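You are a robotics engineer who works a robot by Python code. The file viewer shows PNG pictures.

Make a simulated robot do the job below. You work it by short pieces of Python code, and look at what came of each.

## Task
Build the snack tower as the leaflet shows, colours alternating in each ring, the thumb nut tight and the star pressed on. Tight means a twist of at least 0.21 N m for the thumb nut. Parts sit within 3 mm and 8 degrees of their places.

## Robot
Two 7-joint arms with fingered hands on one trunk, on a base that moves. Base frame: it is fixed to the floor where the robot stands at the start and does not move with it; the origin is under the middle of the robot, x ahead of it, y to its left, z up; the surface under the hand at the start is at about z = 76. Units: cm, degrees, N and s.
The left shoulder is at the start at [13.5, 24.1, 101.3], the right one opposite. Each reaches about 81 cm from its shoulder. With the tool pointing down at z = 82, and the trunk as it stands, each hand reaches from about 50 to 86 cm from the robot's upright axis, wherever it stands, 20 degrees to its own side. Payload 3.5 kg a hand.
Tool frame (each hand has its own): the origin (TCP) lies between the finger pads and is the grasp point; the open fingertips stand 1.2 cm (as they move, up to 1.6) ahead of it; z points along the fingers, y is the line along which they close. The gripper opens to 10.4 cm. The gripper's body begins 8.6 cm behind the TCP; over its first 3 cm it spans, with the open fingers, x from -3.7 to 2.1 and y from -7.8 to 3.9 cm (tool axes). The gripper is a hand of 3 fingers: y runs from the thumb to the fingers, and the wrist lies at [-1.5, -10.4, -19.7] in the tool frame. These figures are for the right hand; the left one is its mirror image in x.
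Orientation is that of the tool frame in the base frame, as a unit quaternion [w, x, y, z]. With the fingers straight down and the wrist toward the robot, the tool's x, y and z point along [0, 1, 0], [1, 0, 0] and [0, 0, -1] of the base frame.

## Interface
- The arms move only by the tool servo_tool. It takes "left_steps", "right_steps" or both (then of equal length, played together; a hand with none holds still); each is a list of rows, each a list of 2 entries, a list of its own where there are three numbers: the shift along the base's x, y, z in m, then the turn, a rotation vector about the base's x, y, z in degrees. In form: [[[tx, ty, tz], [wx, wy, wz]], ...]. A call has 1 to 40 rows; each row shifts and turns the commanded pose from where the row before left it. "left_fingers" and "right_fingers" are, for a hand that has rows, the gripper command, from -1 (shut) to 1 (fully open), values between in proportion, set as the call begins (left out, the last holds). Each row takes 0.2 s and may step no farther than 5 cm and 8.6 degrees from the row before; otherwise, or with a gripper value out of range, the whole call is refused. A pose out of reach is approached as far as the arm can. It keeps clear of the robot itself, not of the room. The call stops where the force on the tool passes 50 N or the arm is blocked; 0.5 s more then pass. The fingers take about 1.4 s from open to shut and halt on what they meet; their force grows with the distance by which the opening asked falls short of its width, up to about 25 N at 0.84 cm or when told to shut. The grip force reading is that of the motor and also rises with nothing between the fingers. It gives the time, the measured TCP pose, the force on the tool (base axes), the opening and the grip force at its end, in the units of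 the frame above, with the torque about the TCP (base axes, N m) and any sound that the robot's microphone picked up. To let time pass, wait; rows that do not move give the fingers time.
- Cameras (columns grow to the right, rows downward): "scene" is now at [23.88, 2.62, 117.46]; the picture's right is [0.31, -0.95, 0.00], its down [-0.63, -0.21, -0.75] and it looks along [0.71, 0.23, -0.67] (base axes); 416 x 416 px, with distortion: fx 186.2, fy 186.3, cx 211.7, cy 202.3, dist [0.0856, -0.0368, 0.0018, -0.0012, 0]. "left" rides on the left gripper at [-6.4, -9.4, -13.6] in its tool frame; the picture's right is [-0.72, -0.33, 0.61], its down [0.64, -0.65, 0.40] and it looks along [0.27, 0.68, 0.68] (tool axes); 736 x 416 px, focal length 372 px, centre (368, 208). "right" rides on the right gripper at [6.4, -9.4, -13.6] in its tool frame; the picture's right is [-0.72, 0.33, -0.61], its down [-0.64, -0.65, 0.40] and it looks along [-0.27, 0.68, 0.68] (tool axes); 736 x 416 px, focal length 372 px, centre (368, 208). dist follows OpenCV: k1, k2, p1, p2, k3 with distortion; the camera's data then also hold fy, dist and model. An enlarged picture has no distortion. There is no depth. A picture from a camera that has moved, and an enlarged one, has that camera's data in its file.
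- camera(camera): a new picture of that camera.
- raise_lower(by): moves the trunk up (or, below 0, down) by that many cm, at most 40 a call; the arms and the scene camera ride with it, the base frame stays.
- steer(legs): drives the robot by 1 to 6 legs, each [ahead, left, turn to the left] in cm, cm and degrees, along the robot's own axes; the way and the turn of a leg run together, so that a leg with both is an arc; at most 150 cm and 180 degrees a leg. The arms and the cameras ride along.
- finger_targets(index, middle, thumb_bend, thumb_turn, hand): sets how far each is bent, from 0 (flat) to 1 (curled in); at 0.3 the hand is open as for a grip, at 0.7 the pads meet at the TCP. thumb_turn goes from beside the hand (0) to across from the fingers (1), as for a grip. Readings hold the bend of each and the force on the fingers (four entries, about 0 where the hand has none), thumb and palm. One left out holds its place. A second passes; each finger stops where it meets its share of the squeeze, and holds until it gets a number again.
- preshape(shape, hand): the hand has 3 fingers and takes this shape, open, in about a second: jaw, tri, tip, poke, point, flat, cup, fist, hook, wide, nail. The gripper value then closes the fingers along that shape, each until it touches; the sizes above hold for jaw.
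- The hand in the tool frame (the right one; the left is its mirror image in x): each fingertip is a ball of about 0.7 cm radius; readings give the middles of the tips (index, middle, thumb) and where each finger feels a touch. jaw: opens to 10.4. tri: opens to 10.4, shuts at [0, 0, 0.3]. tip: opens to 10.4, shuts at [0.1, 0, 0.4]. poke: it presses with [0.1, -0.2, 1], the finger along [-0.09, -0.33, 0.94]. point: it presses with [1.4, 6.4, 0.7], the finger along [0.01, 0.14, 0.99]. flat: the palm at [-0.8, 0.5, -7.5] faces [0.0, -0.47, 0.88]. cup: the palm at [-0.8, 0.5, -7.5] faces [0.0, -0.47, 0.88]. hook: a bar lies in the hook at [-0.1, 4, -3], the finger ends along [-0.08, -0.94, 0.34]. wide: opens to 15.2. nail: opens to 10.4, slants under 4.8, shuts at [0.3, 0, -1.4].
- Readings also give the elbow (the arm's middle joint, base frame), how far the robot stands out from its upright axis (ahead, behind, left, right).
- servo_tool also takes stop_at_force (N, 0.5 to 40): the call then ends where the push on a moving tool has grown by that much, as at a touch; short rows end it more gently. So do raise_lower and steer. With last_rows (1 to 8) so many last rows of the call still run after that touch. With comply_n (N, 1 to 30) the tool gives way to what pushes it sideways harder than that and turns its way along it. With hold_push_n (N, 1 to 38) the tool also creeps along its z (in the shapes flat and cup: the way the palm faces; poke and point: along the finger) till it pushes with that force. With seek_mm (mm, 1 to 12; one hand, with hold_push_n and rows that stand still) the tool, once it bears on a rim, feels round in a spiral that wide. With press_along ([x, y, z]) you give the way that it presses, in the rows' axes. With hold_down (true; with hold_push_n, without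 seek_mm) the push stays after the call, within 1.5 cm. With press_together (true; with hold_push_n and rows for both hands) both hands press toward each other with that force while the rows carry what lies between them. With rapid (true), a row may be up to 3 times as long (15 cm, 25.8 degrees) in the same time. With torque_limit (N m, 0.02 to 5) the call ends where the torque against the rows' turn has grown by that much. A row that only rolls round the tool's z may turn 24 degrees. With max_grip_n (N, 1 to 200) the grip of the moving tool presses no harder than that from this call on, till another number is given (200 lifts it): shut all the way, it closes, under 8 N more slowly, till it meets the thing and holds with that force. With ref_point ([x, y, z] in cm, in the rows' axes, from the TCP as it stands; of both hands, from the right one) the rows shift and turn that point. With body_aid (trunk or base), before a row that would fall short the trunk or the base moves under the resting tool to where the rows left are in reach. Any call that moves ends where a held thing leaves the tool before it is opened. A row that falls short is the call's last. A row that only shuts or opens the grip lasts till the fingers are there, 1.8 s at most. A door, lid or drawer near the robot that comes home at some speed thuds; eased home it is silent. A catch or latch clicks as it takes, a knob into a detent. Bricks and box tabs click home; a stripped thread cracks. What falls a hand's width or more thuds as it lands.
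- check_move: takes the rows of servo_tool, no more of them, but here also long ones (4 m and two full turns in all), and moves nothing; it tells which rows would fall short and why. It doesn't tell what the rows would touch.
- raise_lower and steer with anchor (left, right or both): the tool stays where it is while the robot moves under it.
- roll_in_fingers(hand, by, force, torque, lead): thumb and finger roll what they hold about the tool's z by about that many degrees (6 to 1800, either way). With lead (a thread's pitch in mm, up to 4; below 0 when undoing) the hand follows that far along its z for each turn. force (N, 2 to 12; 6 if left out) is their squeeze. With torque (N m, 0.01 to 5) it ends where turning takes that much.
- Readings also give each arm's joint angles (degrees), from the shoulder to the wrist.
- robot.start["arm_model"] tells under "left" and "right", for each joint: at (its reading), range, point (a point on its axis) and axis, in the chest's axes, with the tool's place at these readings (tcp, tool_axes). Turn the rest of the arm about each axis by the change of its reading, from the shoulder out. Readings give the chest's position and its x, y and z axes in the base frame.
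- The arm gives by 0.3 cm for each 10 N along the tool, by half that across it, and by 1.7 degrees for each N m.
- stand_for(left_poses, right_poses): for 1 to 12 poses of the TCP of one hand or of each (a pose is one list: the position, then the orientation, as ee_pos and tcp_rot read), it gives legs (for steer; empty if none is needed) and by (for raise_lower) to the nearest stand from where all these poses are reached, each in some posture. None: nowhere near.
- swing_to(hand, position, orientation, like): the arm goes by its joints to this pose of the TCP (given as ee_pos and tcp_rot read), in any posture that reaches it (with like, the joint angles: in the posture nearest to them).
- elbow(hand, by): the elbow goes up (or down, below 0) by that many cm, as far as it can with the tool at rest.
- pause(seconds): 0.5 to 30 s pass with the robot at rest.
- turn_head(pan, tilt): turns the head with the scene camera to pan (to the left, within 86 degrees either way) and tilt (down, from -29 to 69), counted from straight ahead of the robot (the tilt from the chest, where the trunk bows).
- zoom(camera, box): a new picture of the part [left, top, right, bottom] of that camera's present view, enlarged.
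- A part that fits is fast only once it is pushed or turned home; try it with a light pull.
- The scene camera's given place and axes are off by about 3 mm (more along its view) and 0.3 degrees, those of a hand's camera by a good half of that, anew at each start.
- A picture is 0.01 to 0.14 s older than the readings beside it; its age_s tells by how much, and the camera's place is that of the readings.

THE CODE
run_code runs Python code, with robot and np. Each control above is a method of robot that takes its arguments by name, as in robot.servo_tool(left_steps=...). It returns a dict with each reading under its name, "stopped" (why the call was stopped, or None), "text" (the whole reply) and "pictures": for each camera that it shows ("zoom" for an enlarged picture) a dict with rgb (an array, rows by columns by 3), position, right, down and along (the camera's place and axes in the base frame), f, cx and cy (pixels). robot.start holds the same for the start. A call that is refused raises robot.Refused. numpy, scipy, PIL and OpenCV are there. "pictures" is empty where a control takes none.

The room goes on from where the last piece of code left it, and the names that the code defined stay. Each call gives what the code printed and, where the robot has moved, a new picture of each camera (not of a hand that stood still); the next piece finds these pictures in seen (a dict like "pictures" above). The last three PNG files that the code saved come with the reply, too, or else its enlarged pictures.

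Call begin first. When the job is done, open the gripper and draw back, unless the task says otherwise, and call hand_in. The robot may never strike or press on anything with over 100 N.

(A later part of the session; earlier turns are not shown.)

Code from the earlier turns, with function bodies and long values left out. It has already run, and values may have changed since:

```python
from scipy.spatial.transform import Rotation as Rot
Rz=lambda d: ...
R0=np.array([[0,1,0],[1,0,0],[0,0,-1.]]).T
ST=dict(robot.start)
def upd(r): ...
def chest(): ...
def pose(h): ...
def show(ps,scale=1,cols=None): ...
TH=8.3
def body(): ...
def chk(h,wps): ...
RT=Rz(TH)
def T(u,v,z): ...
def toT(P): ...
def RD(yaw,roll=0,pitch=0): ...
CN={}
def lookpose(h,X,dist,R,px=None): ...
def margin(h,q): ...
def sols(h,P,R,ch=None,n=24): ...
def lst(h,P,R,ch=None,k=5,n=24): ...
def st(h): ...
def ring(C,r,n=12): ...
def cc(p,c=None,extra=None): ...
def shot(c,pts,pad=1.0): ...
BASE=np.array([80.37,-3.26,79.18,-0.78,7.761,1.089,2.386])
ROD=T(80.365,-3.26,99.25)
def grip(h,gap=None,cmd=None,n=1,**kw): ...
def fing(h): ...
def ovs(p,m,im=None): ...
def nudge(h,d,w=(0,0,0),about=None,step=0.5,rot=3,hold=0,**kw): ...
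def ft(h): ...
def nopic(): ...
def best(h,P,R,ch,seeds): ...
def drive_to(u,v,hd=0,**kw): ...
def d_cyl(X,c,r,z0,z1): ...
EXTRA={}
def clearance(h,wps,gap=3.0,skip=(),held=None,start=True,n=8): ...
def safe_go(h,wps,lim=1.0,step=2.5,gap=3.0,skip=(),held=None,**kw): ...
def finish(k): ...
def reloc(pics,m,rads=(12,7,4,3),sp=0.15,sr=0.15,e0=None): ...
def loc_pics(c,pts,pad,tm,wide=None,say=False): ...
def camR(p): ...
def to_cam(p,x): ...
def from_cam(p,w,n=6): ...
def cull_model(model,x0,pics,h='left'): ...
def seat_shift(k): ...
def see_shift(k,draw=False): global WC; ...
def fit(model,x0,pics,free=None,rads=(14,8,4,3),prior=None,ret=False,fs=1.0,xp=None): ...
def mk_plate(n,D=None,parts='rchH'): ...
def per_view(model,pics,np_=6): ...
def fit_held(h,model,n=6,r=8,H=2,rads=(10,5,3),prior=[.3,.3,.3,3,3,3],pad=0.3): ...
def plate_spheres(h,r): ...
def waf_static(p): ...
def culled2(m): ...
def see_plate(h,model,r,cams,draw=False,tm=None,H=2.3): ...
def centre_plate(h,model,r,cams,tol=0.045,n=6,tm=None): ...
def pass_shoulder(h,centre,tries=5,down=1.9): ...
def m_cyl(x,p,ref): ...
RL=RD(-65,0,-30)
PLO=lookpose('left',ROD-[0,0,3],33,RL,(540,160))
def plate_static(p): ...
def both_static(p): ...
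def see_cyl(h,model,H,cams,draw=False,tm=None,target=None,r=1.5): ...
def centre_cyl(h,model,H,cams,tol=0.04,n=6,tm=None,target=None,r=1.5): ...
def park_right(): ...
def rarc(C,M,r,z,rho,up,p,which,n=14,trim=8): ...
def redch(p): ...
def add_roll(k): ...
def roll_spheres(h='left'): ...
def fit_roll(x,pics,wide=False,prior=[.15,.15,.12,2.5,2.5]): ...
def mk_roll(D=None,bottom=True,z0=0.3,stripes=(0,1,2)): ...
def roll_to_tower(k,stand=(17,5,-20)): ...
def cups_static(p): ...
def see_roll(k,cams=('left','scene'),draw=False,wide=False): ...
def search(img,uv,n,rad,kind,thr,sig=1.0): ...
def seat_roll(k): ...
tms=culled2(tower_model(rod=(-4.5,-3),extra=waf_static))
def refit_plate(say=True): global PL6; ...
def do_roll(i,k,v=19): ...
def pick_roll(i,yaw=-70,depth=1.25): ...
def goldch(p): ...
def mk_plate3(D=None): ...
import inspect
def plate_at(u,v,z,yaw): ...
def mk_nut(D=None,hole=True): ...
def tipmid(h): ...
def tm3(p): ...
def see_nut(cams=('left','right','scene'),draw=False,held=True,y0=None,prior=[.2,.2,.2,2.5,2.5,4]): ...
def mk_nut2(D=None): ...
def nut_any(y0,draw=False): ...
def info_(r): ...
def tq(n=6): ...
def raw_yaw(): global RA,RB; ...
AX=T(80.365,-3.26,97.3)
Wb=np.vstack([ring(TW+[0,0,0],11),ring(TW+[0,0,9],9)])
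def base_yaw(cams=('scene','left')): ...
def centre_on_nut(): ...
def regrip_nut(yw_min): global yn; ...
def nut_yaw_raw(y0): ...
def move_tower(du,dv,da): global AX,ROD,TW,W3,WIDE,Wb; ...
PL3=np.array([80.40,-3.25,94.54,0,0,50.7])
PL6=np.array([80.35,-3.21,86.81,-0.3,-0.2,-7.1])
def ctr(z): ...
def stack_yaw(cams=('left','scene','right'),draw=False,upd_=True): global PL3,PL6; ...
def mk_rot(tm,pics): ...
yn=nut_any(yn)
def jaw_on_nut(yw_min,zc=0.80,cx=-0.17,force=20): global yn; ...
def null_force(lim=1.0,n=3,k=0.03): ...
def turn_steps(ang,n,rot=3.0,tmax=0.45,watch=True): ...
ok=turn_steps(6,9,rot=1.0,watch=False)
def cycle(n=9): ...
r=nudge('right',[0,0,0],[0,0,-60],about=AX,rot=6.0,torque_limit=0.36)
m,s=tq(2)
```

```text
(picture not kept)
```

```python
yw=jaw_on_nut(25,force=23); print(null_force(k=0.025), nut_yaw_raw(yn))
for i in range(3):
    r=nudge('right',[0,0,0],[0,0,-20],about=AX,rot=5.0,torque_limit=0.4); t1=ST['right_ft_torque'][2]; F=toT(ST['right_force'])
    m,s=tq(2); print(i,r['stopped'],'Tz',t1,F,'static',m,np.array(ST['right_fingertips'])[:,0],np.round(nut_yaw_raw(yn),1))
    if r['stopped'] or m[5]>0.31 or np.hypot(F[0],F[1])>6: break
    null_force(lim=1.5,n=2,k=0.025)
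grip('right',gap=4.3,n=3); print(nut_yaw_raw(yn)); a,b=stack_yaw(('left','scene')); print(base_yaw(('scene',))); nopic()
```

```text
nut [ 0.02 -0.02 -2.49] [0.51 0.19] 1.0379289253791022 {'n': 158, 'inl': 139, 'med': 0.52} gap under collar -0.023
nut off [ 0.01  0.   -2.48] [ 0.43  0.66 31.19] {'n': 202, 'inl': 176, 'med': 0.49} in tool [0.08 0.11 0.72]
nut off [ 0.01  0.   -2.48] [ 0.43  0.65 31.02] {'n': 202, 'inl': 175, 'med': 0.47} in tool [-0.14  0.03  0.75]
right gap 2.04 grip 23.5 ff [12.0, 8.0, 0.1, 0.0, 21.0, 0.0] tips [[0.67, 1.74, 0.31], [-1.13, 1.64, 0.41], [0.05, -1.79, 0.22]] F [-2.1, 0.5, -0.5]
right T [79.83 -3.73 97.6 ] rv [-0.  -0.2 45.1] F [-2.1, 0.5, -0.5] gap 2.04 grip 23.5 q [ 80  51 -48  80  85 -78 -22] elb [ 48.2 -19.3 107.4] wr [ 73.5 -12.1 117.2]
[-2.01 -0.83 -0.23  0.03 -0.02  0.01] (np.float64(29.930874720452604), 49, 0.34)
0 None Tz 0.17 [ 2.26 -1.14  0.2 ] static [ 2.45 -1.6  -0.15  0.04 -0.03  0.22] [ 0.45 -1.12 -0.3 ] [27.5 61.   0.5]
1 None Tz 0.29 [-0.26 -2.49 -1.8 ] static [ 0.74 -2.79 -0.66  0.01 -0.02  0.29] [ 0.75 -1.05  0.  ] [ 4.7 57.   0.4]
2 None Tz 0.35 [-1.69 -1.88 -0.7 ] static [-0.88 -1.13  0.15 -0.02  0.01  0.31] [ 0.67 -1.06 -0.06] [26.7 57.   0.4]
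(np.float64(25.704041479104173), 64, 0.47)
top rel -3.27 [80.05 -3.67 94.5   0.01  0.02] 238 0.29 | mid rel -1.79 [79.98 -3.66 86.8  -0.43 -0.3 ] 238 0.5
(array([0.12, 0.01, 0.04, 0.05]), {'n': 127, 'inl': 123, 'med': 0.28})
at 1440 s; pictures: scene, right, v173.png
```

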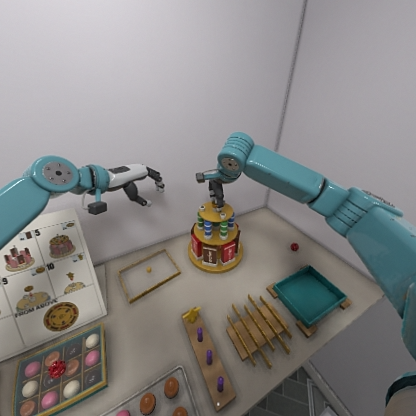

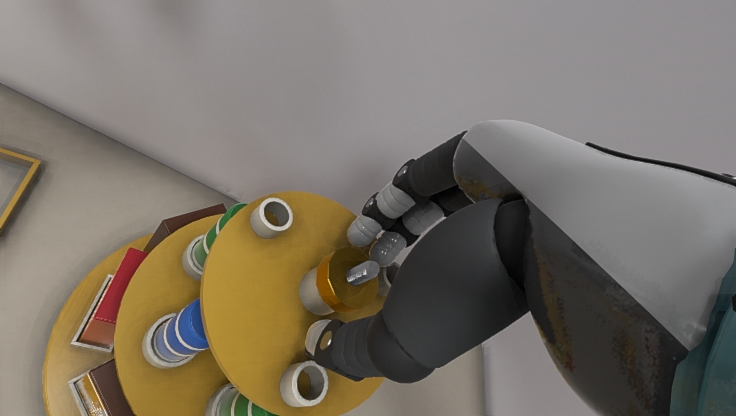

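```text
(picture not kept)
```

```python
yw=jaw_on_nut(-15,force=23); null_force(k=0.025); print(nut_yaw_raw(yn))
ok=turn_steps(6,8,rot=1.0,watch=True); assert ok
null_force(k=0.025); a,b=stack_yaw(('left','scene'))
r=nudge('right',[0,0,0],[0,0,-54],about=AX,rot=6.0,torque_limit=0.6); print(r['stopped'],ST['right_ft_torque'],ST['right_force'],np.array(ST['right_fingertips'])[:,0])
grip('right',gap=4.3,n=3); print(nut_yaw_raw(yn)); a,b=stack_yaw(('left','scene')); print(base_yaw(('scene',))); nopic()
```

```text
nut [ 0.03 -0.02 -2.49] [0.54 0.22] 25.95789153483542 {'n': 177, 'inl': 155, 'med': 0.5} gap under collar -0.024
nut off [ 0.03 -0.02 -2.49] [ 0.49  0.45 -4.13] {'n': 198, 'inl': 167, 'med': 0.55} in tool [-0.14  0.04  0.78]
right gap 2.06 grip 23.4 ff [13.7, 8.3, 0.1, 0.1, 21.8, 0.0] tips [[0.54, 1.67, 0.38], [-0.98, 1.72, 0.44], [0.02, -1.94, 0.18]] F [-1.0, 2.7, 0.5]
right T [79.97 -3.45 97.45] rv [ 0.5  0.1 11.1] F [-1.0, 2.7, 0.5] gap 2.06 grip 23.4 q [ 81  54 -52  94  64 -77  24] elb [ 47.5 -20.3 107.6] wr [ 70.2  -7.1 117.2]
(np.float64(26.27570443020463), 56, 0.4)
0 Tz -0.02 [ 0.11  0.48  0.14  0.   -0.02 -0.02] tips x [ 0.6  -1.11  0.05] nut [26.8 55.   0.4]
1 Tz -0.15 [-0.1  -0.06 -0.51  0.03  0.   -0.2 ] tips x [ 0.75 -1.11  0.18] nut [25.6 54.   0.5]
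2 Tz -0.29 [-1.34  0.71  0.34  0.01 -0.01 -0.25] tips x [ 0.63 -1.11  0.24] nut [27.7 54.   0.5]
3 Tz -0.22 [-1.85  2.68  0.08 -0.02  0.02 -0.24] tips x [ 0.57 -1.11 -0.02] nut [ 1.1 46.   0.6]
4 Tz -0.22 [-3.5   1.84  0.29 -0.02  0.   -0.25] tips x [ 0.72 -1.01 -0.08] nut [21.1 49.   0.7]
5 Tz -0.21 [-0.08  2.04  0.25  0.04 -0.02 -0.23] tips x [ 0.71 -1.01 -0.07] nut [25.4 43.   0.6]
6 Tz -0.2 [-0.25 -0.11 -0.21  0.03  0.01 -0.21] tips x [ 0.63 -1.1   0.12] nut [27.2 36.   0.8]
7 Tz -0.2 [-1.18 -0.39 -0.2   0.04 -0.03 -0.24] tips x [ 0.63 -1.1   0.12] nut [ 5.9 30.   1.1]
top rel 2.01 [80.04 -3.72 94.5  -0.13  0.01] 237 0.3 | mid rel 3.04 [79.97 -3.68 86.79 -0.21 -0.22] 235 0.56
None [-0.04, -0.05, 0.16] [5.7, 5.0, 0.1] [ 0.54 -1.15  0.59]
(np.float64(6.32391925753796), 53, 0.44)
  scene [ 0.4   0.12 -0.46 -0.27 -0.36 -1.45] {'n': 259, 'inl': 182, 'med': 0.83}
top rel -0.56 [80.29 -3.9  94.3  -0.86  0.7 ] 133 0.53 | mid rel 0.53 [79.87 -3.85 86.82 -1.17 -0.27] 171 0.66
(array([ 0.54, -0.27, -3.48,  0.07]), {'n': 128, 'inl': 125, 'med': 0.28})
at 1473 s; pictures: scene, right, v174.png
```

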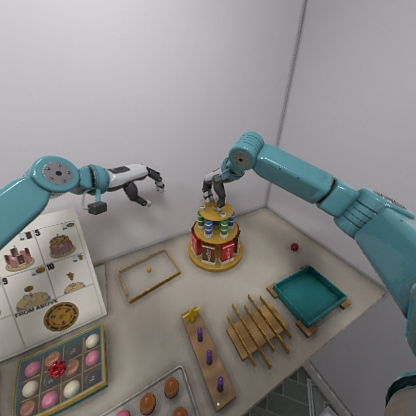

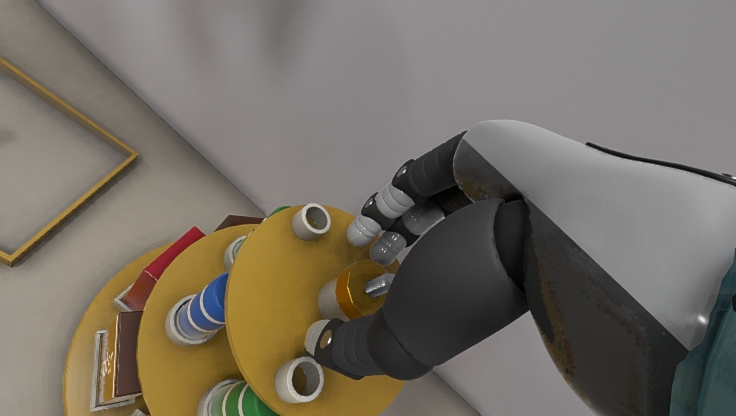

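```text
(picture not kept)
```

```python
r=nudge('right',[0,0,4.5],step=0.4,stop_at_force=3); print(r['stopped'])
def relocate_tower(draw=False):
    global yn
    pics=[shot('scene',Wb,0.8)]; mr=mk_rot(tms,pics); res=[]
    for du,dv,a in[(0,0,0),(0.5,-0.3,-3),(-0.4,-0.4,3),(0.4,0.4,0),(-0.4,0.4,0),(0,0,-3),(0,0,3)]:
        x,info=fit(mr,np.array([du,dv,a,0.06]),pics,rads=(8,5,3,2),prior=[.5,.5,4,.02]); res.append((info['inl'],x,info))
    res.sort(key=lambda t:-t[0]); x=res[0][1]-[0.07,0.03,0.07,0]; print('tower shift',x,res[0][2])
    move_tower(*x[:3]); yn[:2]=BASE[:2]; print('BASE',BASE[:4])
PL3[5]=BASE[3]+60+1.0; PL6[5]=BASE[3]+2.0
relocate_tower(); a,b=stack_yaw(draw=True); a,b=stack_yaw(); print(base_yaw()); yn=nut_any(yn); nopic()
```

```text
None
tower shift [ 0.48 -0.31 -3.55  0.06] {'n': 127, 'inl': 124, 'med': 0.26}
BASE [80.51 -4.05 79.18 -0.98]
  left [ 0.09 -0.05 -0.01  0.06 -0.01 -0.07] {'n': 177, 'inl': 146, 'med': 0.4}
  scene [-0.01  0.04  0.04 -0.03  0.05  0.03] {'n': 270, 'inl': 240, 'med': 0.3}
  right [-0.11  0.08  0.04 -0.05  0.06  0.01] {'n': 185, 'inl': 150, 'med': 0.41}
top rel 1.38 [80.52 -4.02 94.49 -0.11  0.04] 392 0.26 | mid rel 2.90 [80.46 -3.99 86.78 -0.38 -0.25] 299 0.5
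top rel 1.38 [80.51 -4.02 94.49 -0.1   0.03] 389 0.27 | mid rel 2.90 [80.46 -4.   86.79 -0.44 -0.3 ] 301 0.51
(array([ 0.14, -0.01,  0.07, -0.07]), {'n': 221, 'inl': 208, 'med': 0.43})
nut [ 0.04 -0.02 -2.49] [0.4  0.42] 6.710137232239416 {'n': 191, 'inl': 171, 'med': 0.47} gap under collar -0.025
at 1475 s; pictures: scene, right, v175.png, v176.png
```

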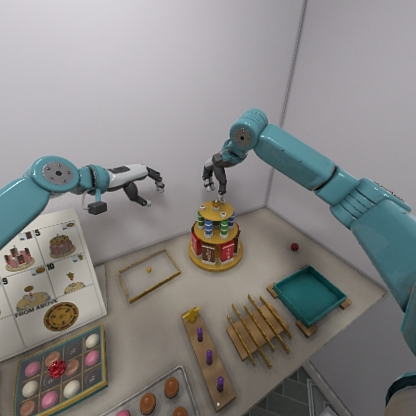

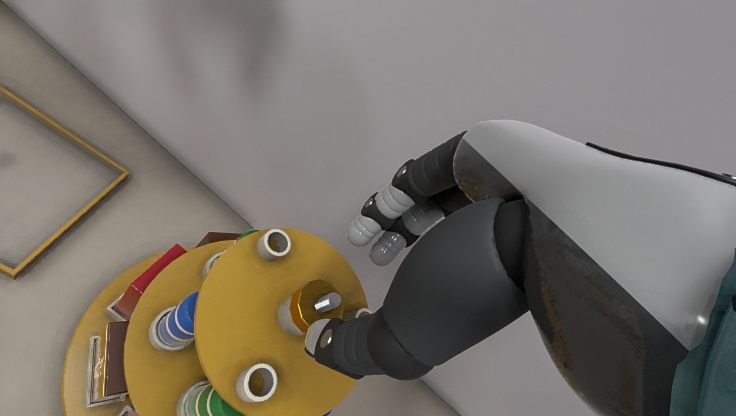

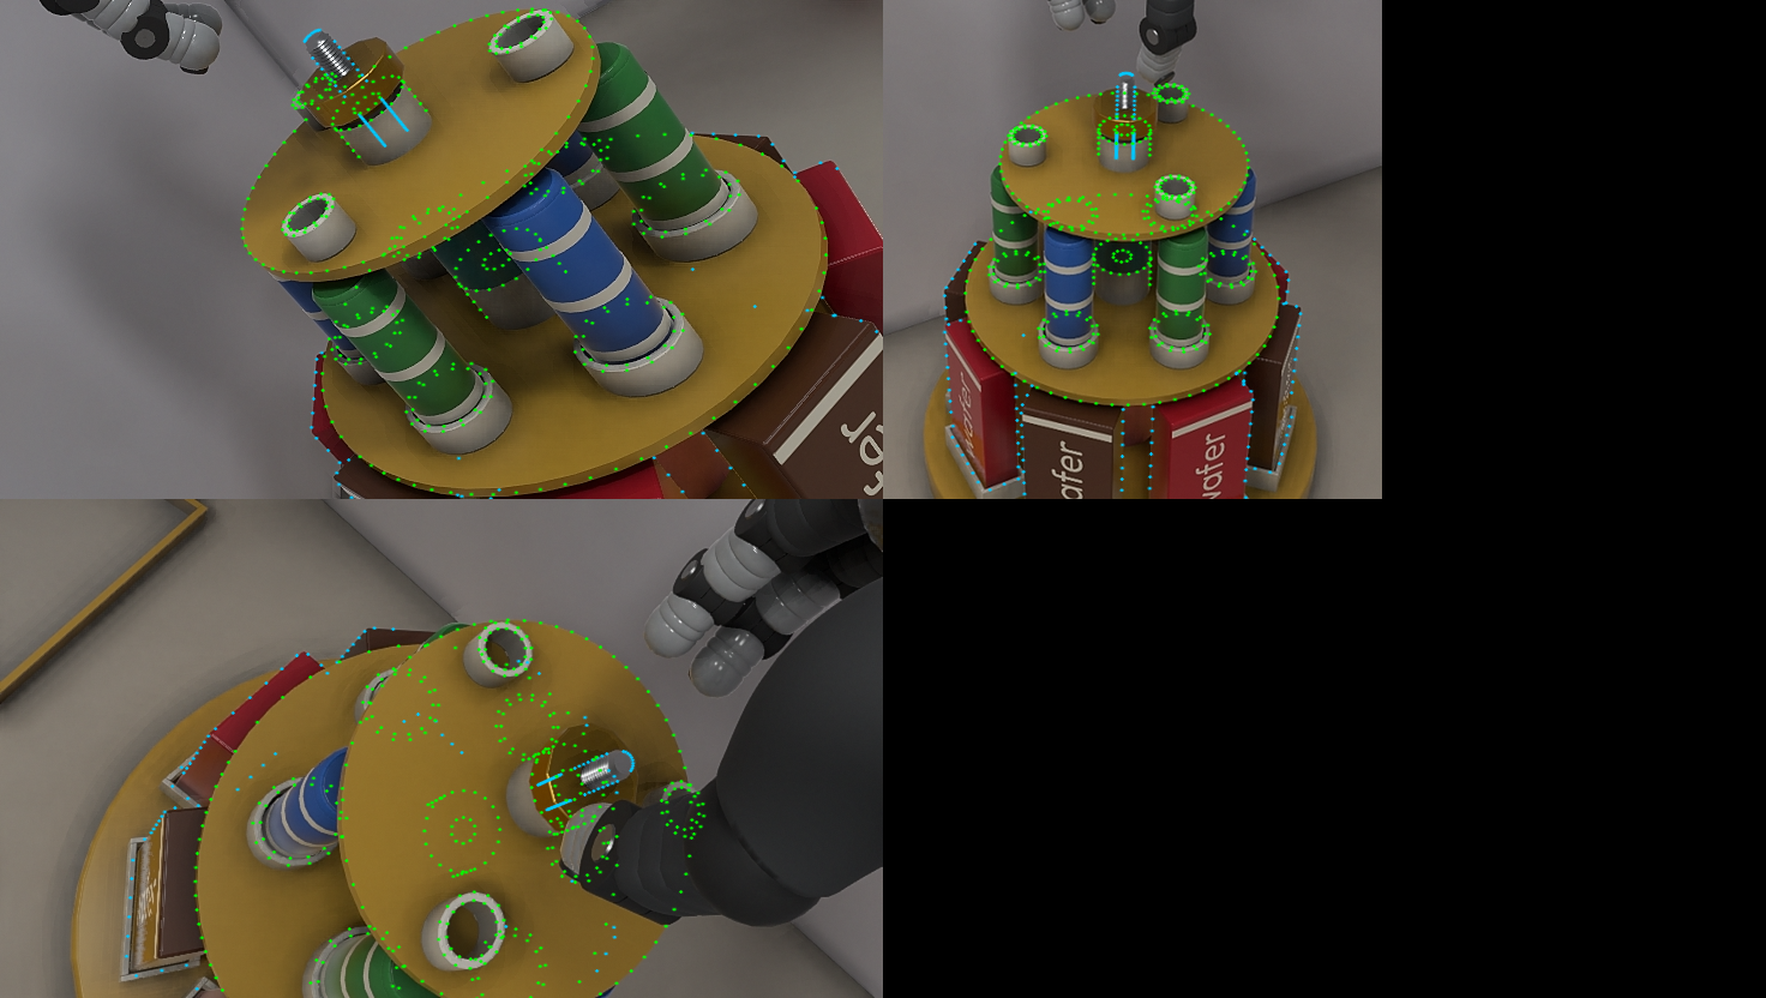

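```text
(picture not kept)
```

```python
yw=jaw_on_nut(25,force=23); print(null_force(k=0.025), nut_yaw_raw(yn))
for i,ang in enumerate([-22,-14]):
    r=nudge('right',[0,0,0],[0,0,ang],about=AX,rot=5.0,torque_limit=0.45); t1=ST['right_ft_torque'][2]; F=toT(ST['right_force'])
    m,s=tq(2); print(i,r['stopped'],'Tz',t1,F,'static',m,np.array(ST['right_fingertips'])[:,0],np.round(nut_yaw_raw(yn),1))
    a,b=stack_yaw(('left','scene'))
    if r['stopped'] or m[5]>0.32 or np.hypot(F[0],F[1])>4.5 or a[5]-60-BASE[3]<-0.8: break
grip('right',gap=4.3,n=3); print(nut_yaw_raw(yn)); a,b=stack_yaw(('left','scene')); print(base_yaw(('scene',))); nopic()
```

```text
nut [ 0.04 -0.03 -2.5 ] [0.39 0.39] 6.7767496968683805 {'n': 193, 'inl': 177, 'med': 0.45} gap under collar -0.025
nut off [ 0.02  0.   -2.48] [0.19 0.9  7.27] {'n': 195, 'inl': 166, 'med': 0.5} in tool [-0.23 -0.04  0.77]
right gap 2.07 grip 17.0 ff [9.8, 6.2, 0.0, 0.1, 15.9, 0.0] tips [[0.58, 1.69, 0.43], [-1.08, 1.65, 0.34], [-0.07, -1.9, 0.35]] F [0.0, -0.6, 0.4]
right T [80.34 -3.87 97.52] rv [-0.1 -0.2 52. ] F [0.0, -0.6, 0.4] gap 2.07 grip 17.0 q [ 82  49 -48  74  89 -81 -32] elb [ 49.3 -18.7 107.7] wr [ 75.1 -13.3 117.3]
[ 0.12 -0.88  0.34  0.01  0.01  0.01] (np.float64(6.816950998117629), 46, 0.54)
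0 None Tz 0.11 [-4.71  4.43  0.2 ] static [-4.41  3.91 -0.08 -0.01  0.03  0.12] [ 0.6  -1.12  0.17] [ 4.8 48.   0.4]
top rel 1.08 [80.53 -4.   94.51 -0.15  0.1 ] 233 0.29 | mid rel 2.66 [80.46 -3.96 86.8  -0.35 -0.14] 241 0.55
(np.float64(5.3800028370468445), 70, 0.44)
top rel 0.96 [80.53 -4.01 94.5  -0.19  0.1 ] 249 0.26 | mid rel 2.53 [80.46 -3.97 86.8  -0.32 -0.19] 238 0.55
(array([0.04, 0.04, 0.02, 0.08]), {'n': 124, 'inl': 119, 'med': 0.24})
at 1489 s; pictures: scene, right, v177.png
```

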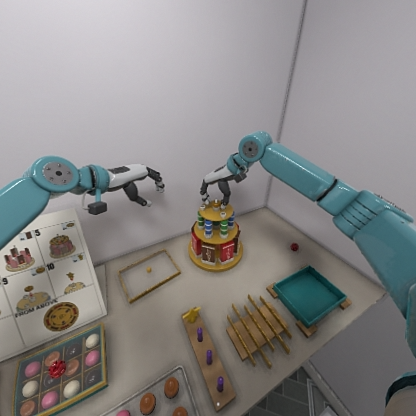

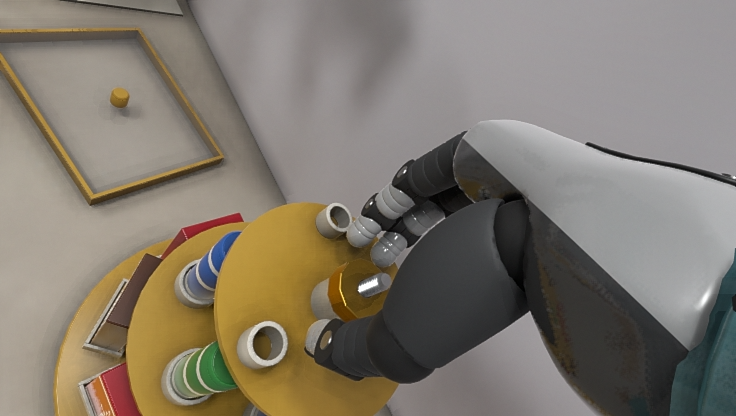

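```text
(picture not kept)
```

```python
yw=jaw_on_nut(10,force=200,cx=-0.10); upd(robot.pause(seconds=1.0)); print(null_force(k=0.025), nut_yaw_raw(yn)); fing('right')
for i in range(10):
    r=nudge('right',[0,0,0],[0,0,-3],about=AX,rot=3.0); t1=ST['right_ft_torque'][2]; F=toT(ST['right_force'])
    print(i,r['stopped'],'Tz',t1,'Ftool',(pose('right')[1].T@np.array(ST['right_force'])).round(1),np.array(ST['right_fingertips'])[:,0],ST['right_finger forces'],np.round(nut_yaw_raw(yn),1))
    if r['stopped'] or t1>0.36 or np.hypot(F[0],F[1])>4.5: break
grip('right',gap=4.3,n=3); print(nut_yaw_raw(yn)); a,b=stack_yaw(('left','scene')); print(base_yaw(('scene',))); nopic()
```

```text
nut [ 0.03 -0.01 -2.48] [0.23 0.65] 6.276529235174274 {'n': 182, 'inl': 153, 'med': 0.58} gap under collar -0.013
nut off [ 0.03 -0.01 -2.48] [0.43 0.62 6.59] {'n': 204, 'inl': 180, 'med': 0.55} in tool [ 0.44 -0.    0.71]
nut off [ 0.03 -0.02 -2.48] [0.27 0.71 5.93] {'n': 203, 'inl': 172, 'med': 0.46} in tool [-0.05 -0.16  0.84]
nut off [ 0.03 -0.01 -2.49] [0.36 0.66 6.36] {'n': 204, 'inl': 175, 'med': 0.56} in tool [0.07 0.08 0.74]
right gap 1.9 grip 25.0 ff [12.5, 8.4, 0.0, 0.0, 23.0, 0.1] tips [[0.64, 1.45, 0.26], [-1.2, 1.59, 0.38], [-0.01, -1.91, 0.25]] F [-1.6, -0.1, 0.6]
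right T [80.49 -3.76 97.69] rv [-0.2 -0.1 21.2] F [-1.6, -0.1, 0.6] gap 1.9 grip 25.0 q [ 80  53 -50  90  70 -76  10] elb [ 47.6 -20.3 107.5] wr [ 71.3  -9.2 117.4]
[-0.64  0.35 -0.01 -0.02  0.01  0.03] (np.float64(5.311375743753797), 52, 0.37)
right gap 1.9 grip 25.3 ff [12.8, 8.9, 0.0, 0.0, 22.6, 0.0] tips [[0.64, 1.45, 0.26], [-1.2, 1.59, 0.38], [-0.01, -1.91, 0.25]] F [-1.1, 0.5, -0.8]
0 None Tz 0.06 Ftool [ 0.5  0.5 -0.4] [ 0.68 -1.2  -0.05] [13.3, 9.6, 0.1, 0.0, 22.7, 0.0] [ 5.3 52.   0.4]
1 None Tz 0.13 Ftool [-0.5 -0.6  0.1] [ 0.68 -1.27 -0.11] [14.3, 9.3, 0.1, 0.0, 22.8, 0.0] [ 4.1 54.   0.4]
2 None Tz 0.18 Ftool [1.2 1.3 0.1] [ 0.68 -1.27 -0.24] [15.3, 9.4, 0.0, 0.1, 22.7, 0.0] [ 5.3 55.   0.4]
3 None Tz 0.2 Ftool [ 0.5 -0.9  0.4] [ 0.84 -1.17 -0.24] [17.2, 9.7, 0.1, 0.1, 24.6, 0.0] [ 4.3 54.   0.4]
4 None Tz 0.31 Ftool [ 1.3 -1.9 -1. ] [ 0.84 -1.17 -0.24] [18.0, 9.2, 0.0, 0.1, 25.0, 0.0] [ 5.5 54.   0.5]
5 None Tz 0.31 Ftool [ 3.  -0.9 -0.3] [ 0.65 -1.17 -0.04] [20.9, 10.5, 0.1, 0.1, 24.4, 0.0] [ 1.4 54.   0.5]
6 None Tz 0.35 Ftool [ 0.8 -0.5  0.7] [ 0.58 -1.17  0.08] [21.8, 10.9, 0.0, 0.0, 24.0, 0.1] [27.6 53.   0.5]
7 None Tz 0.34 Ftool [ 0.3 -0.2  0.3] [ 0.58 -1.17  0.08] [21.3, 11.4, 0.0, 0.0, 24.6, 0.1] [23.2 51.   0.6]
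8 None Tz 0.29 Ftool [ 2.2 -1.7 -0.3] [ 0.58 -1.17  0.08] [21.2, 11.7, 0.0, 0.0, 23.8, 0.1] [19.9 49.   0.5]
9 None Tz 0.07 Ftool [4.  5.6 1. ] [ 0.41 -1.09  1.11] [0.1, 5.1, 0.1, 0.1, 0.1, 0.1] [17.9 12.   0.8]
(np.float64(24.46311492142005), 62, 0.71)
  scene [-0.06 -0.09 -0.42 -0.01  0.   -0.22] {'n': 262, 'inl': 174, 'med': 0.96}
top rel 0.16 [80.56 -4.   94.57 -1.31 -0.31] 168 1.0 | mid rel 1.53 [80.49 -3.97 86.79 -0.26 -0.1 ] 210 0.96
(array([ 0.21, -0.14, -0.71, -0.24]), {'n': 105, 'inl': 88, 'med': 0.59})
at 1507 s; pictures: scene, right, v178.png
```

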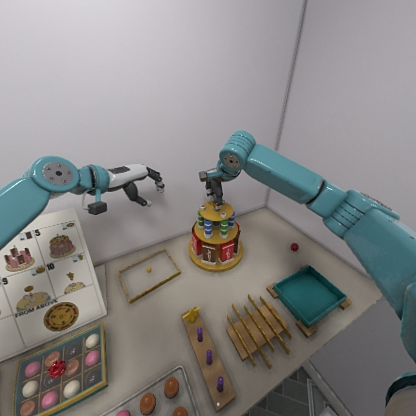

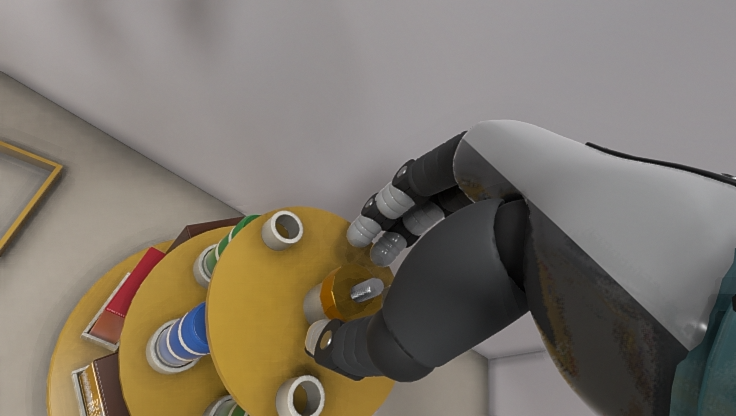

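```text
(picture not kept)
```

```python
r=nudge('right',[0,0,5.5],step=0.4,stop_at_force=3); print(r['stopped'])
relocate_tower(); a,b=stack_yaw(draw=True); a,b=stack_yaw(); print(base_yaw()); yn=nut_any(yn); nopic()
```

```text
None
tower shift [-0.09 -0.11 -0.12  0.06] {'n': 103, 'inl': 92, 'med': 0.51}
BASE [80.42 -4.16 79.18 -1.09]
  left [0.06 0.07 0.03 0.21 0.12 0.13] {'n': 175, 'inl': 141, 'med': 0.63}
  scene [ 0.06 -0.11 -0.59 -0.02  0.05 -0.13] {'n': 270, 'inl': 177, 'med': 0.87}
  right [ 0.04  0.1  -0.05 -0.04  0.03  0.01] {'n': 168, 'inl': 127, 'med': 0.65}
top rel -0.03 [80.44 -4.12 94.5  -0.22 -0.13] 289 0.47 | mid rel 1.64 [80.4  -4.08 86.79 -0.22 -0.19] 260 0.82
  scene [ 0.1  -0.05 -0.53  0.01  0.01 -0.13] {'n': 268, 'inl': 172, 'med': 0.89}
top rel -0.03 [80.44 -4.12 94.5  -0.2  -0.14] 286 0.46 | mid rel 1.63 [80.39 -4.08 86.78 -0.17 -0.17] 269 0.8
(array([0.08, 0.05, 0.39, 0.08]), {'n': 200, 'inl': 179, 'med': 0.56})
nut [ 0.05 -0.02 -2.5 ] [ 0.33 -0.24] 23.235252887354257 {'n': 195, 'inl': 176, 'med': 0.49} gap under collar -0.026
at 1510 s; pictures: scene, right, v179.png, v180.png
```

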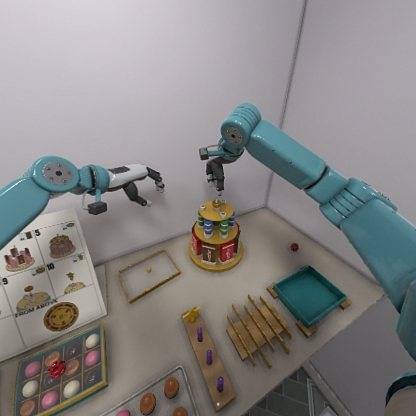

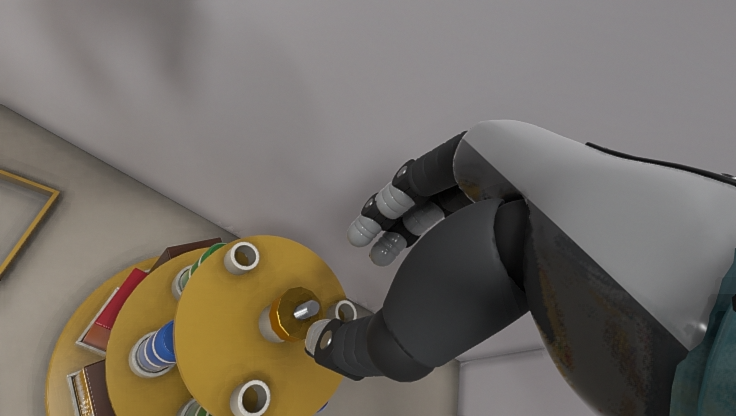

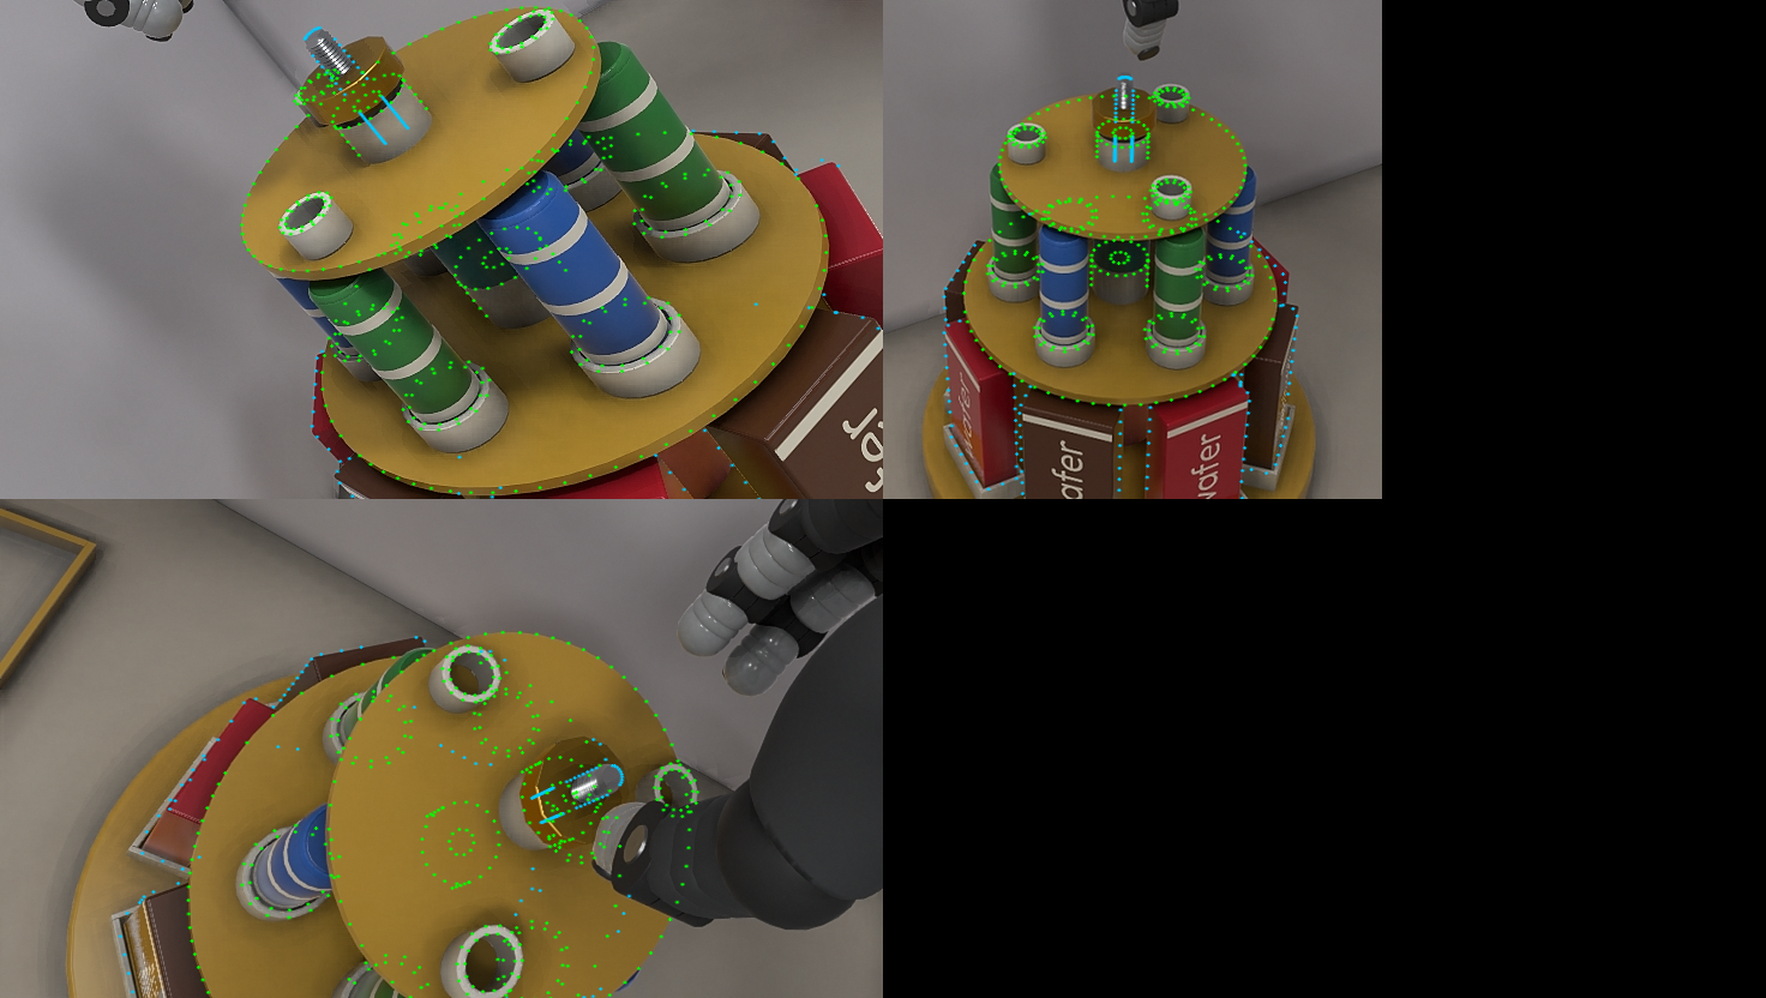

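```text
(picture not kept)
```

```python
zs=shot('scene',Wb,0.8); print(zs['f'],zs['cx'],zs['cy'],zs['position'],zs['along'])
e,info=reloc([zs],tms,sp=0.15,sr=0.15,rads=(12,8,5,3)); print(e,info)
zs2=shot('scene',np.vstack([Wb,ROD]),1.8); e2,info=reloc([zs2],tms,sp=0.15,sr=0.15,rads=(12,8,5,3)); print(e2,info,zs2['f'])
show([ovs(cc(zs,e),tms),ovs(cc(zs2,e2),tms)],2.2); nopic()
```

```text
1120.1 172.3 -38.5 [ 32.32  26.68 130.45] [ 0.79 -0.29 -0.54]
[ 0.01  0.01 -0.04 -0.07  0.05 -0.06] {'n': 126, 'inl': 96, 'med': 0.8}
[ 0.1   0.06 -0.06 -0.01  0.    0.04] {'n': 172, 'inl': 122, 'med': 0.72} 931.5
at 1510 s; pictures: v181.png, v182.png
```

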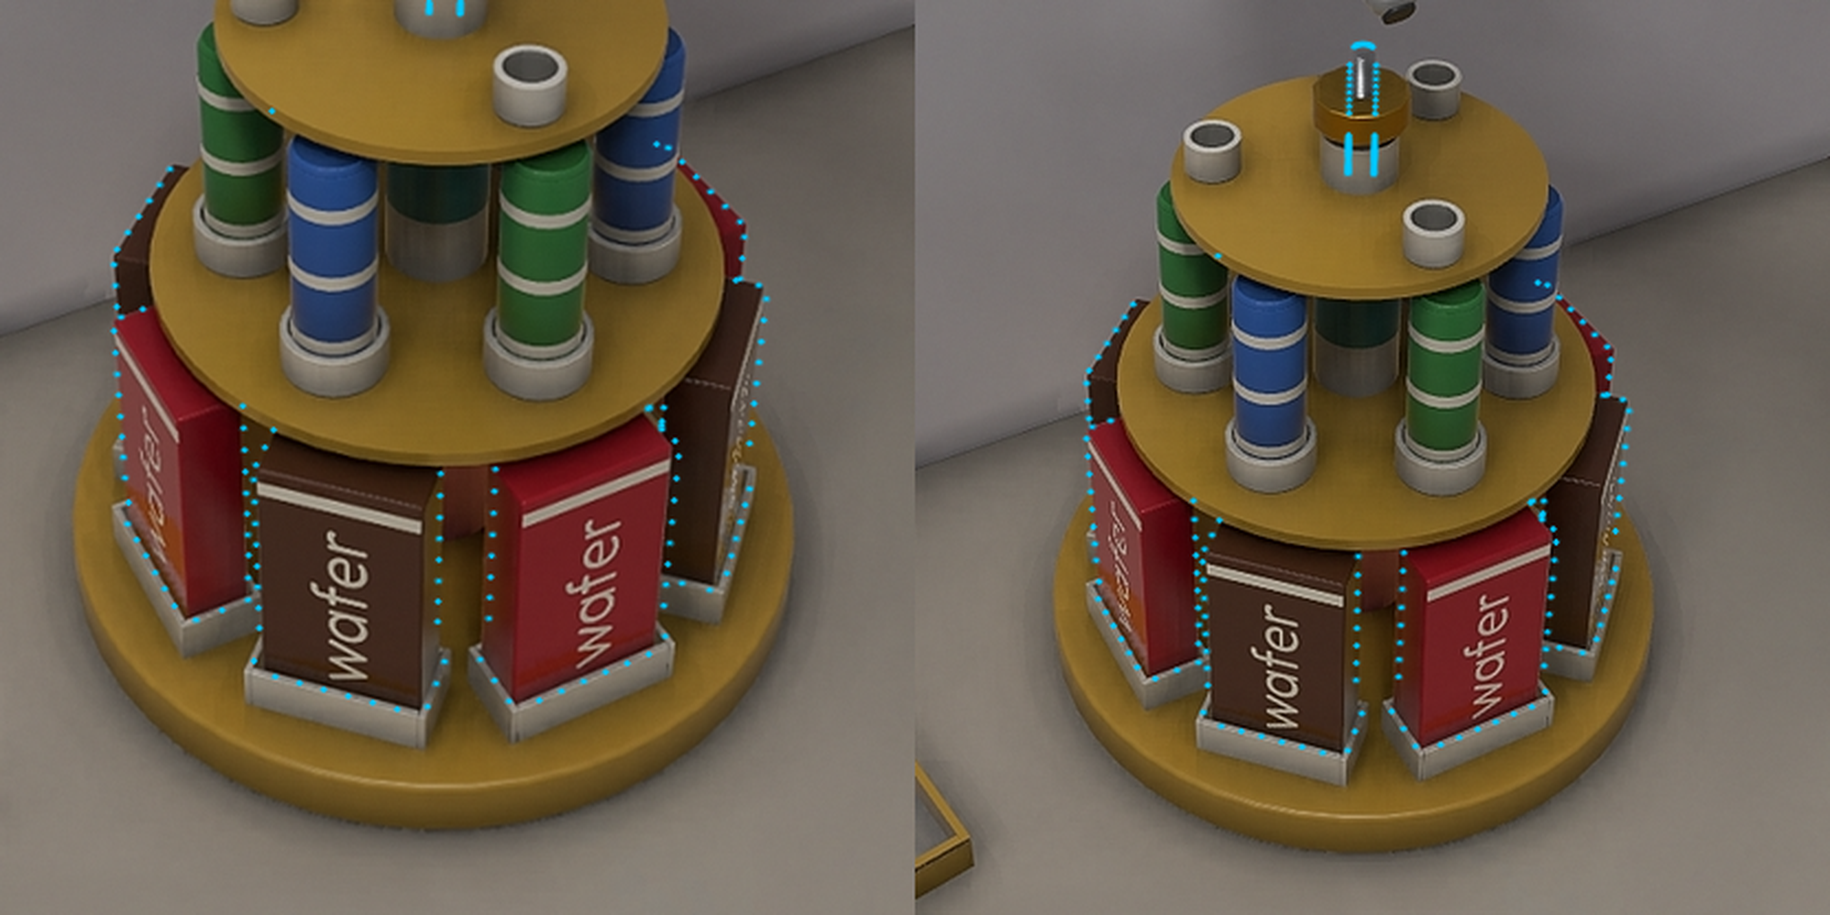

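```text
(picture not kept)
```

```python
PL3[:5]=[BASE[0]+0.03,BASE[1]+0.02,94.49,0,0]
EXTRA['nut']=lambda X:d_cyl(X,BASE,1.5,96.4,97.8)
SC=T(61,15,81.5)
for yaw in(0,-20,20):
    print(yaw); lst('right',T(61,15,82.5),RD(yaw),k=2)
Pl=lookpose('right',SC,19,RD(0,0,0),px=(250,230)); print(toT(Pl))
Ws=[(T(72,-2,105),RD(-5)),(T(63,10,95),RD(0)),(T(61,14,89),RD(0))]
print(clearance('right',Ws,4.3),chk('right',Ws)['text'][:200])
zst=shot('scene',np.vstack([ring(T(61,15,77),3),ring(T(61,15,85),3)]),0.3); show([zst['rgb']],2); nopic()
```

```text
0
   [  46.   33.  -58.  135.   15. -106.   68.] m9 [ 44.6 -11.8  91.7] [ 50.5  13.5 102.2]
   [  60.   38.  -72.  135.   22. -101.   81.] m9 [ 47.8 -13.8  96.6] [ 50.5  13.5 102.2]
-20
   [  13.  -13.  -26.  131.  -38. -105.   25.] m10 [30.8 10.2 83.8] [ 50.7  17.2 102.2]
   [  84.   32.  -97.  131. -143.  107.  -62.] m8 [ 54.  -10.5 104.5] [ 50.7  17.2 102.2]
20
   [ 35.  33. -42. 135.  21. -94.  40.] m9 [ 40.6 -12.2  89.4] [ 51.7  10.  102.2]
   [ 29.  27. -36. 135.  18. -97.  32.] m9 [38.8 -9.7 87.1] [ 51.7  10.  102.2]
[60.61 10.02 84.12]
[('rod', 3.2), ('star', 3.7), ('nut', 4.3)] every row is in reach
right fingertips at the last pose, as now bent (base frame): [[61.0, 23.7, 88.6], [61.3, 22.0, 88.6], [55.4, 22.2, 88.8]]
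at 1510 s; pictures: scene, v183.png, v184.png
```

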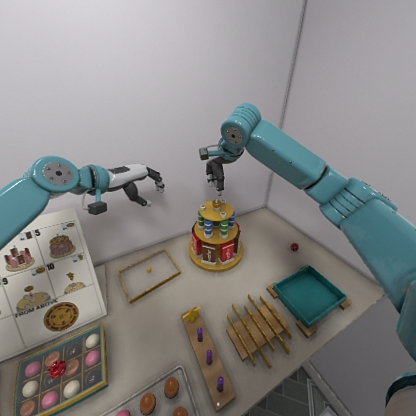

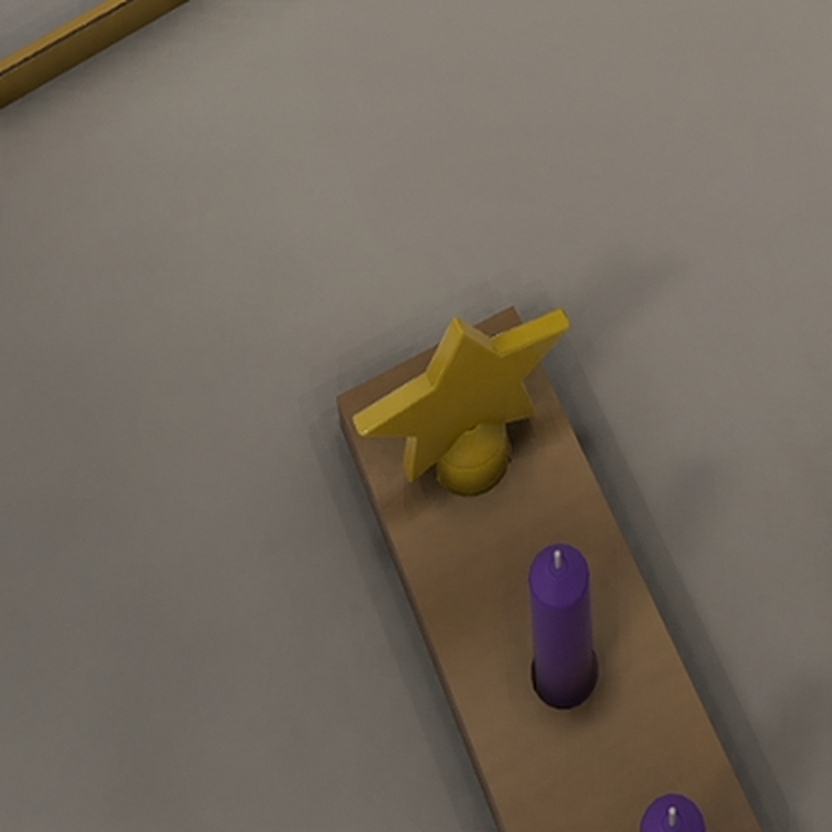

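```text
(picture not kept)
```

```python
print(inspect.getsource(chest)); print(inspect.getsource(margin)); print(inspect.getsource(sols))
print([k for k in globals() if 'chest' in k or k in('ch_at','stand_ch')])
nopic()
```

```text
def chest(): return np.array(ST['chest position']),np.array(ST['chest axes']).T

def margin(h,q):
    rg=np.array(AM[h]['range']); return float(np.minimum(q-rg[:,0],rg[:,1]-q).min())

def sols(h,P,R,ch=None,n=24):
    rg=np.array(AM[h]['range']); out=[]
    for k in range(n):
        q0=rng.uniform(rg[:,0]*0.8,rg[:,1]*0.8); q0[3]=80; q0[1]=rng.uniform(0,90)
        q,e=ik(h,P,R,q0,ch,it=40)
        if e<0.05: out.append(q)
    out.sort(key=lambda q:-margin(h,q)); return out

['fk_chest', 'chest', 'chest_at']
at 1510 s; pictures: v185.png
```

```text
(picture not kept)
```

```python
import time
def ch_for(u,v,hd,dz=0):
    x,y,h=ST['robot x, y, heading']; c,C=chest(); Rm=Rz(hd+TH-h)
    return T(u,v,0)+Rm@(c-[x,y,0])+[0,0,dz],Rm@C
seeds=[[60,45,-45,110,45,-85,45],[85,50,-55,90,65,-80,10]]
tg={'star':(T(61,15,82.5),RD(0)),'rod':(T(80.4,-4.2,103),RD(0)),'c56':(T(56,15,82.5),RD(20)),'c46':(T(46,15,82.5),RD(30)),
    'near':(T(76,-4,100.5),RD(70)),'left':(T(82.7,-0.3,100.5),RD(-30)),'right':(T(82.6,-8,100.5),RD(40))}
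t0=time.time()
for u,v,hd,dz in[(10,26,2,0),(10,26,2,8),(6,22,0,0),(6,22,0,8),(10,18,0,8),(4,18,0,4),(12,32,-10,8)]:
    ch=ch_for(u,v,hd,dz); o=[]
    for k,(P,R) in tg.items():
        q,e=best('right',P,R,ch,seeds); o.append('%s %d%s'%(k,margin('right',q),'' if e<0.1 else '!'))
    q,e=best('left',PLO,RL,ch,[ST['left_joint angles']]); o.append('obs %d%s q4 %d'%(margin('left',q),'' if e<0.1 else '!',q[3]))
    print((u,v,hd,dz),o)
nopic()
```

```text
(10, 26, 2, 0) ['star 23', 'rod 33', 'c56 14', 'c46 3!', 'near 21', 'left 25', 'right 9!', 'obs 10! q4 20']
(10, 26, 2, 8) ['star 33', 'rod 41', 'c56 22', 'c46 6', 'near 28', 'left 31', 'right 9!', 'obs 10! q4 20']
(6, 22, 0, 0) ['star 26', 'rod 39', 'c56 27', 'c46 8', 'near 16!', 'left 9!', 'right 3!', 'obs 18! q4 23']
(6, 22, 0, 8) ['star 36', 'rod 46', 'c56 35', 'c46 17', 'near 12!', 'left 13', 'right 3!', 'obs 16! q4 20']
(10, 18, 0, 8) ['star 29', 'rod 39', 'c56 31', 'c46 14', 'near 33', 'left 31', 'right 28', 'obs 9! q4 11']
(4, 18, 0, 4) ['star 32', 'rod 29', 'c56 39', 'c46 19', 'near 18!', 'left 18!', 'right 18!', 'obs 18! q4 20']
(12, 32, -10, 8) ['star 37', 'rod 46', 'c56 27', 'c46 10', 'near 18!', 'left 33', 'right 3!', 'obs 24 q4 34']
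at 1510 s; pictures: v186.png
```

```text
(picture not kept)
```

```python
r=safe_go('right',[(T(76,-3,106),RD(-5))],lim=1.0,step=1.5,gap=4.3)
r=upd(robot.raise_lower(by=6)); print(r['stopped'])
drive_to(10,26,2); body(); st('right'); st('left')
Ws=[(T(64,6,100),RD(0)),(T(61,12,89),RD(0))]
r=safe_go('right',Ws,lim=2,step=2.0,gap=4.3); st('right')
upd(robot.turn_head(pan=-15,tilt=45))
SP=np.vstack([ring(T(61,15,77.5),2),ring(T(61,15,84),3.2)])
s1=shot('right',SP,0.3); s0=shot('scene',SP,0.3)
show([s1['rgb'],s0['rgb']],1.6); nopic()
```

```text
None
base now (table) [ 9.85 26.15] 2.299999999999999
t 1514.2 base [5.97, 27.3, 10.6] chest [11.04, 28.13, 119.15] [0.9745, 0.1764, -0.1387] trunk [-28.5, 46.9] out [68.9, 24.0, 30.2, 51.0]
right T [ 67.99  -2.65 112.  ] rv [-0.3  0.2 -4.9] F [-1.2, -0.5, -0.4] gap 4.3 grip 0.0 q [  78   42  -34   98   49 -106   36] elb [ 41.2 -16.1 113.2] wr [ 57.6  -3.2 131.8]
left T [ 75.86  14.77 109.5 ] rv [-17.2 -26.5 -63.7] F [-0.7, 0.6, 0.0] gap 3.52 grip 0.0 q [ 83 -11 -32  42  71 -57 -41] elb [ 45.3  44.3 113.5] wr [ 69.5  32.5 121.4]
right T [61.14 12.04 89.15] rv [-0.2  0.  -0. ] F [-0.1, -0.6, -0.9] gap 4.3 grip 0.2 q [ 49  34 -51 117  24 -92  57] elb [ 36.9 -12.3 100.4] wr [ 50.7  10.5 108.7]
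at 1519 s; pictures: scene, right, left, v188.png
```

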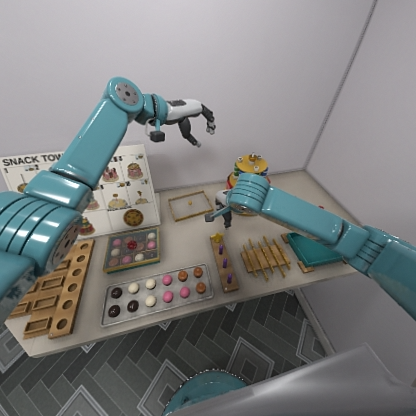

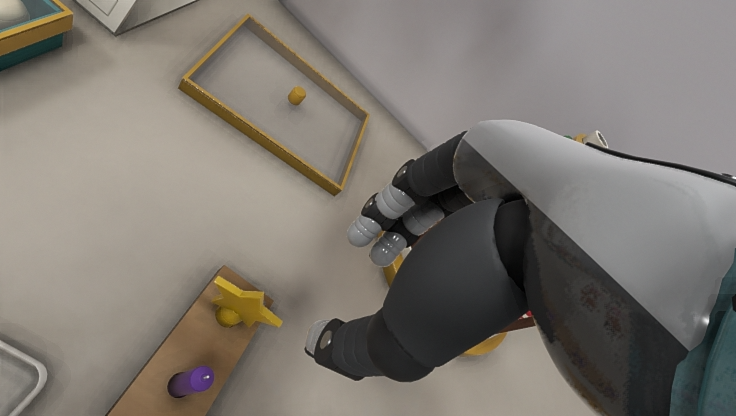

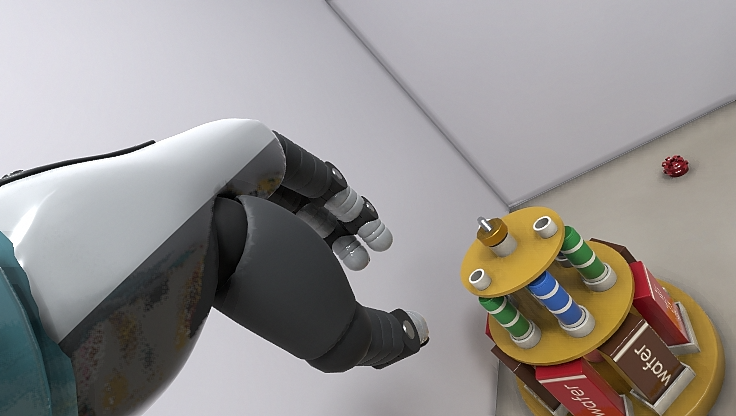

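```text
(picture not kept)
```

```python
R2_=RD(-5,0,-25); print(Rot.from_matrix(RT.T@R2_@R0.T).as_rotvec(degrees=True), toT(R2_@[0,0,1]))
for pit in(-25,25):
    R2_=RD(-10,0,pit); P2=lookpose('right',T(61,15,81),21,R2_,px=(210,230)); print(pit,toT(P2),toT(P2+R2_@CN['right'][0]),clearance('right',[(P2,R2_)],4.3),chk('right',[(P2,R2_)])['text'][:40])
show([s1['rgb'],s0['rgb']],1.3); nopic()
```

```text
[ -1.09 -24.98  -4.92] [ 0.42 -0.04 -0.91]
-25 [57.49  9.14 85.37] [44.55 17.92 93.72] [('star', 2.2), ('candles', 3.1), ('table', 7.0)] every row is in reach
right fingertips a
25 [61.64  8.41 85.68] [ 60.02  15.2  101.98] [('star', 2.4), ('candles', 4.8), ('table', 7.4)] every row is in reach
right fingertips a
at 1519 s; pictures: scene, v189.png, v190.png
```

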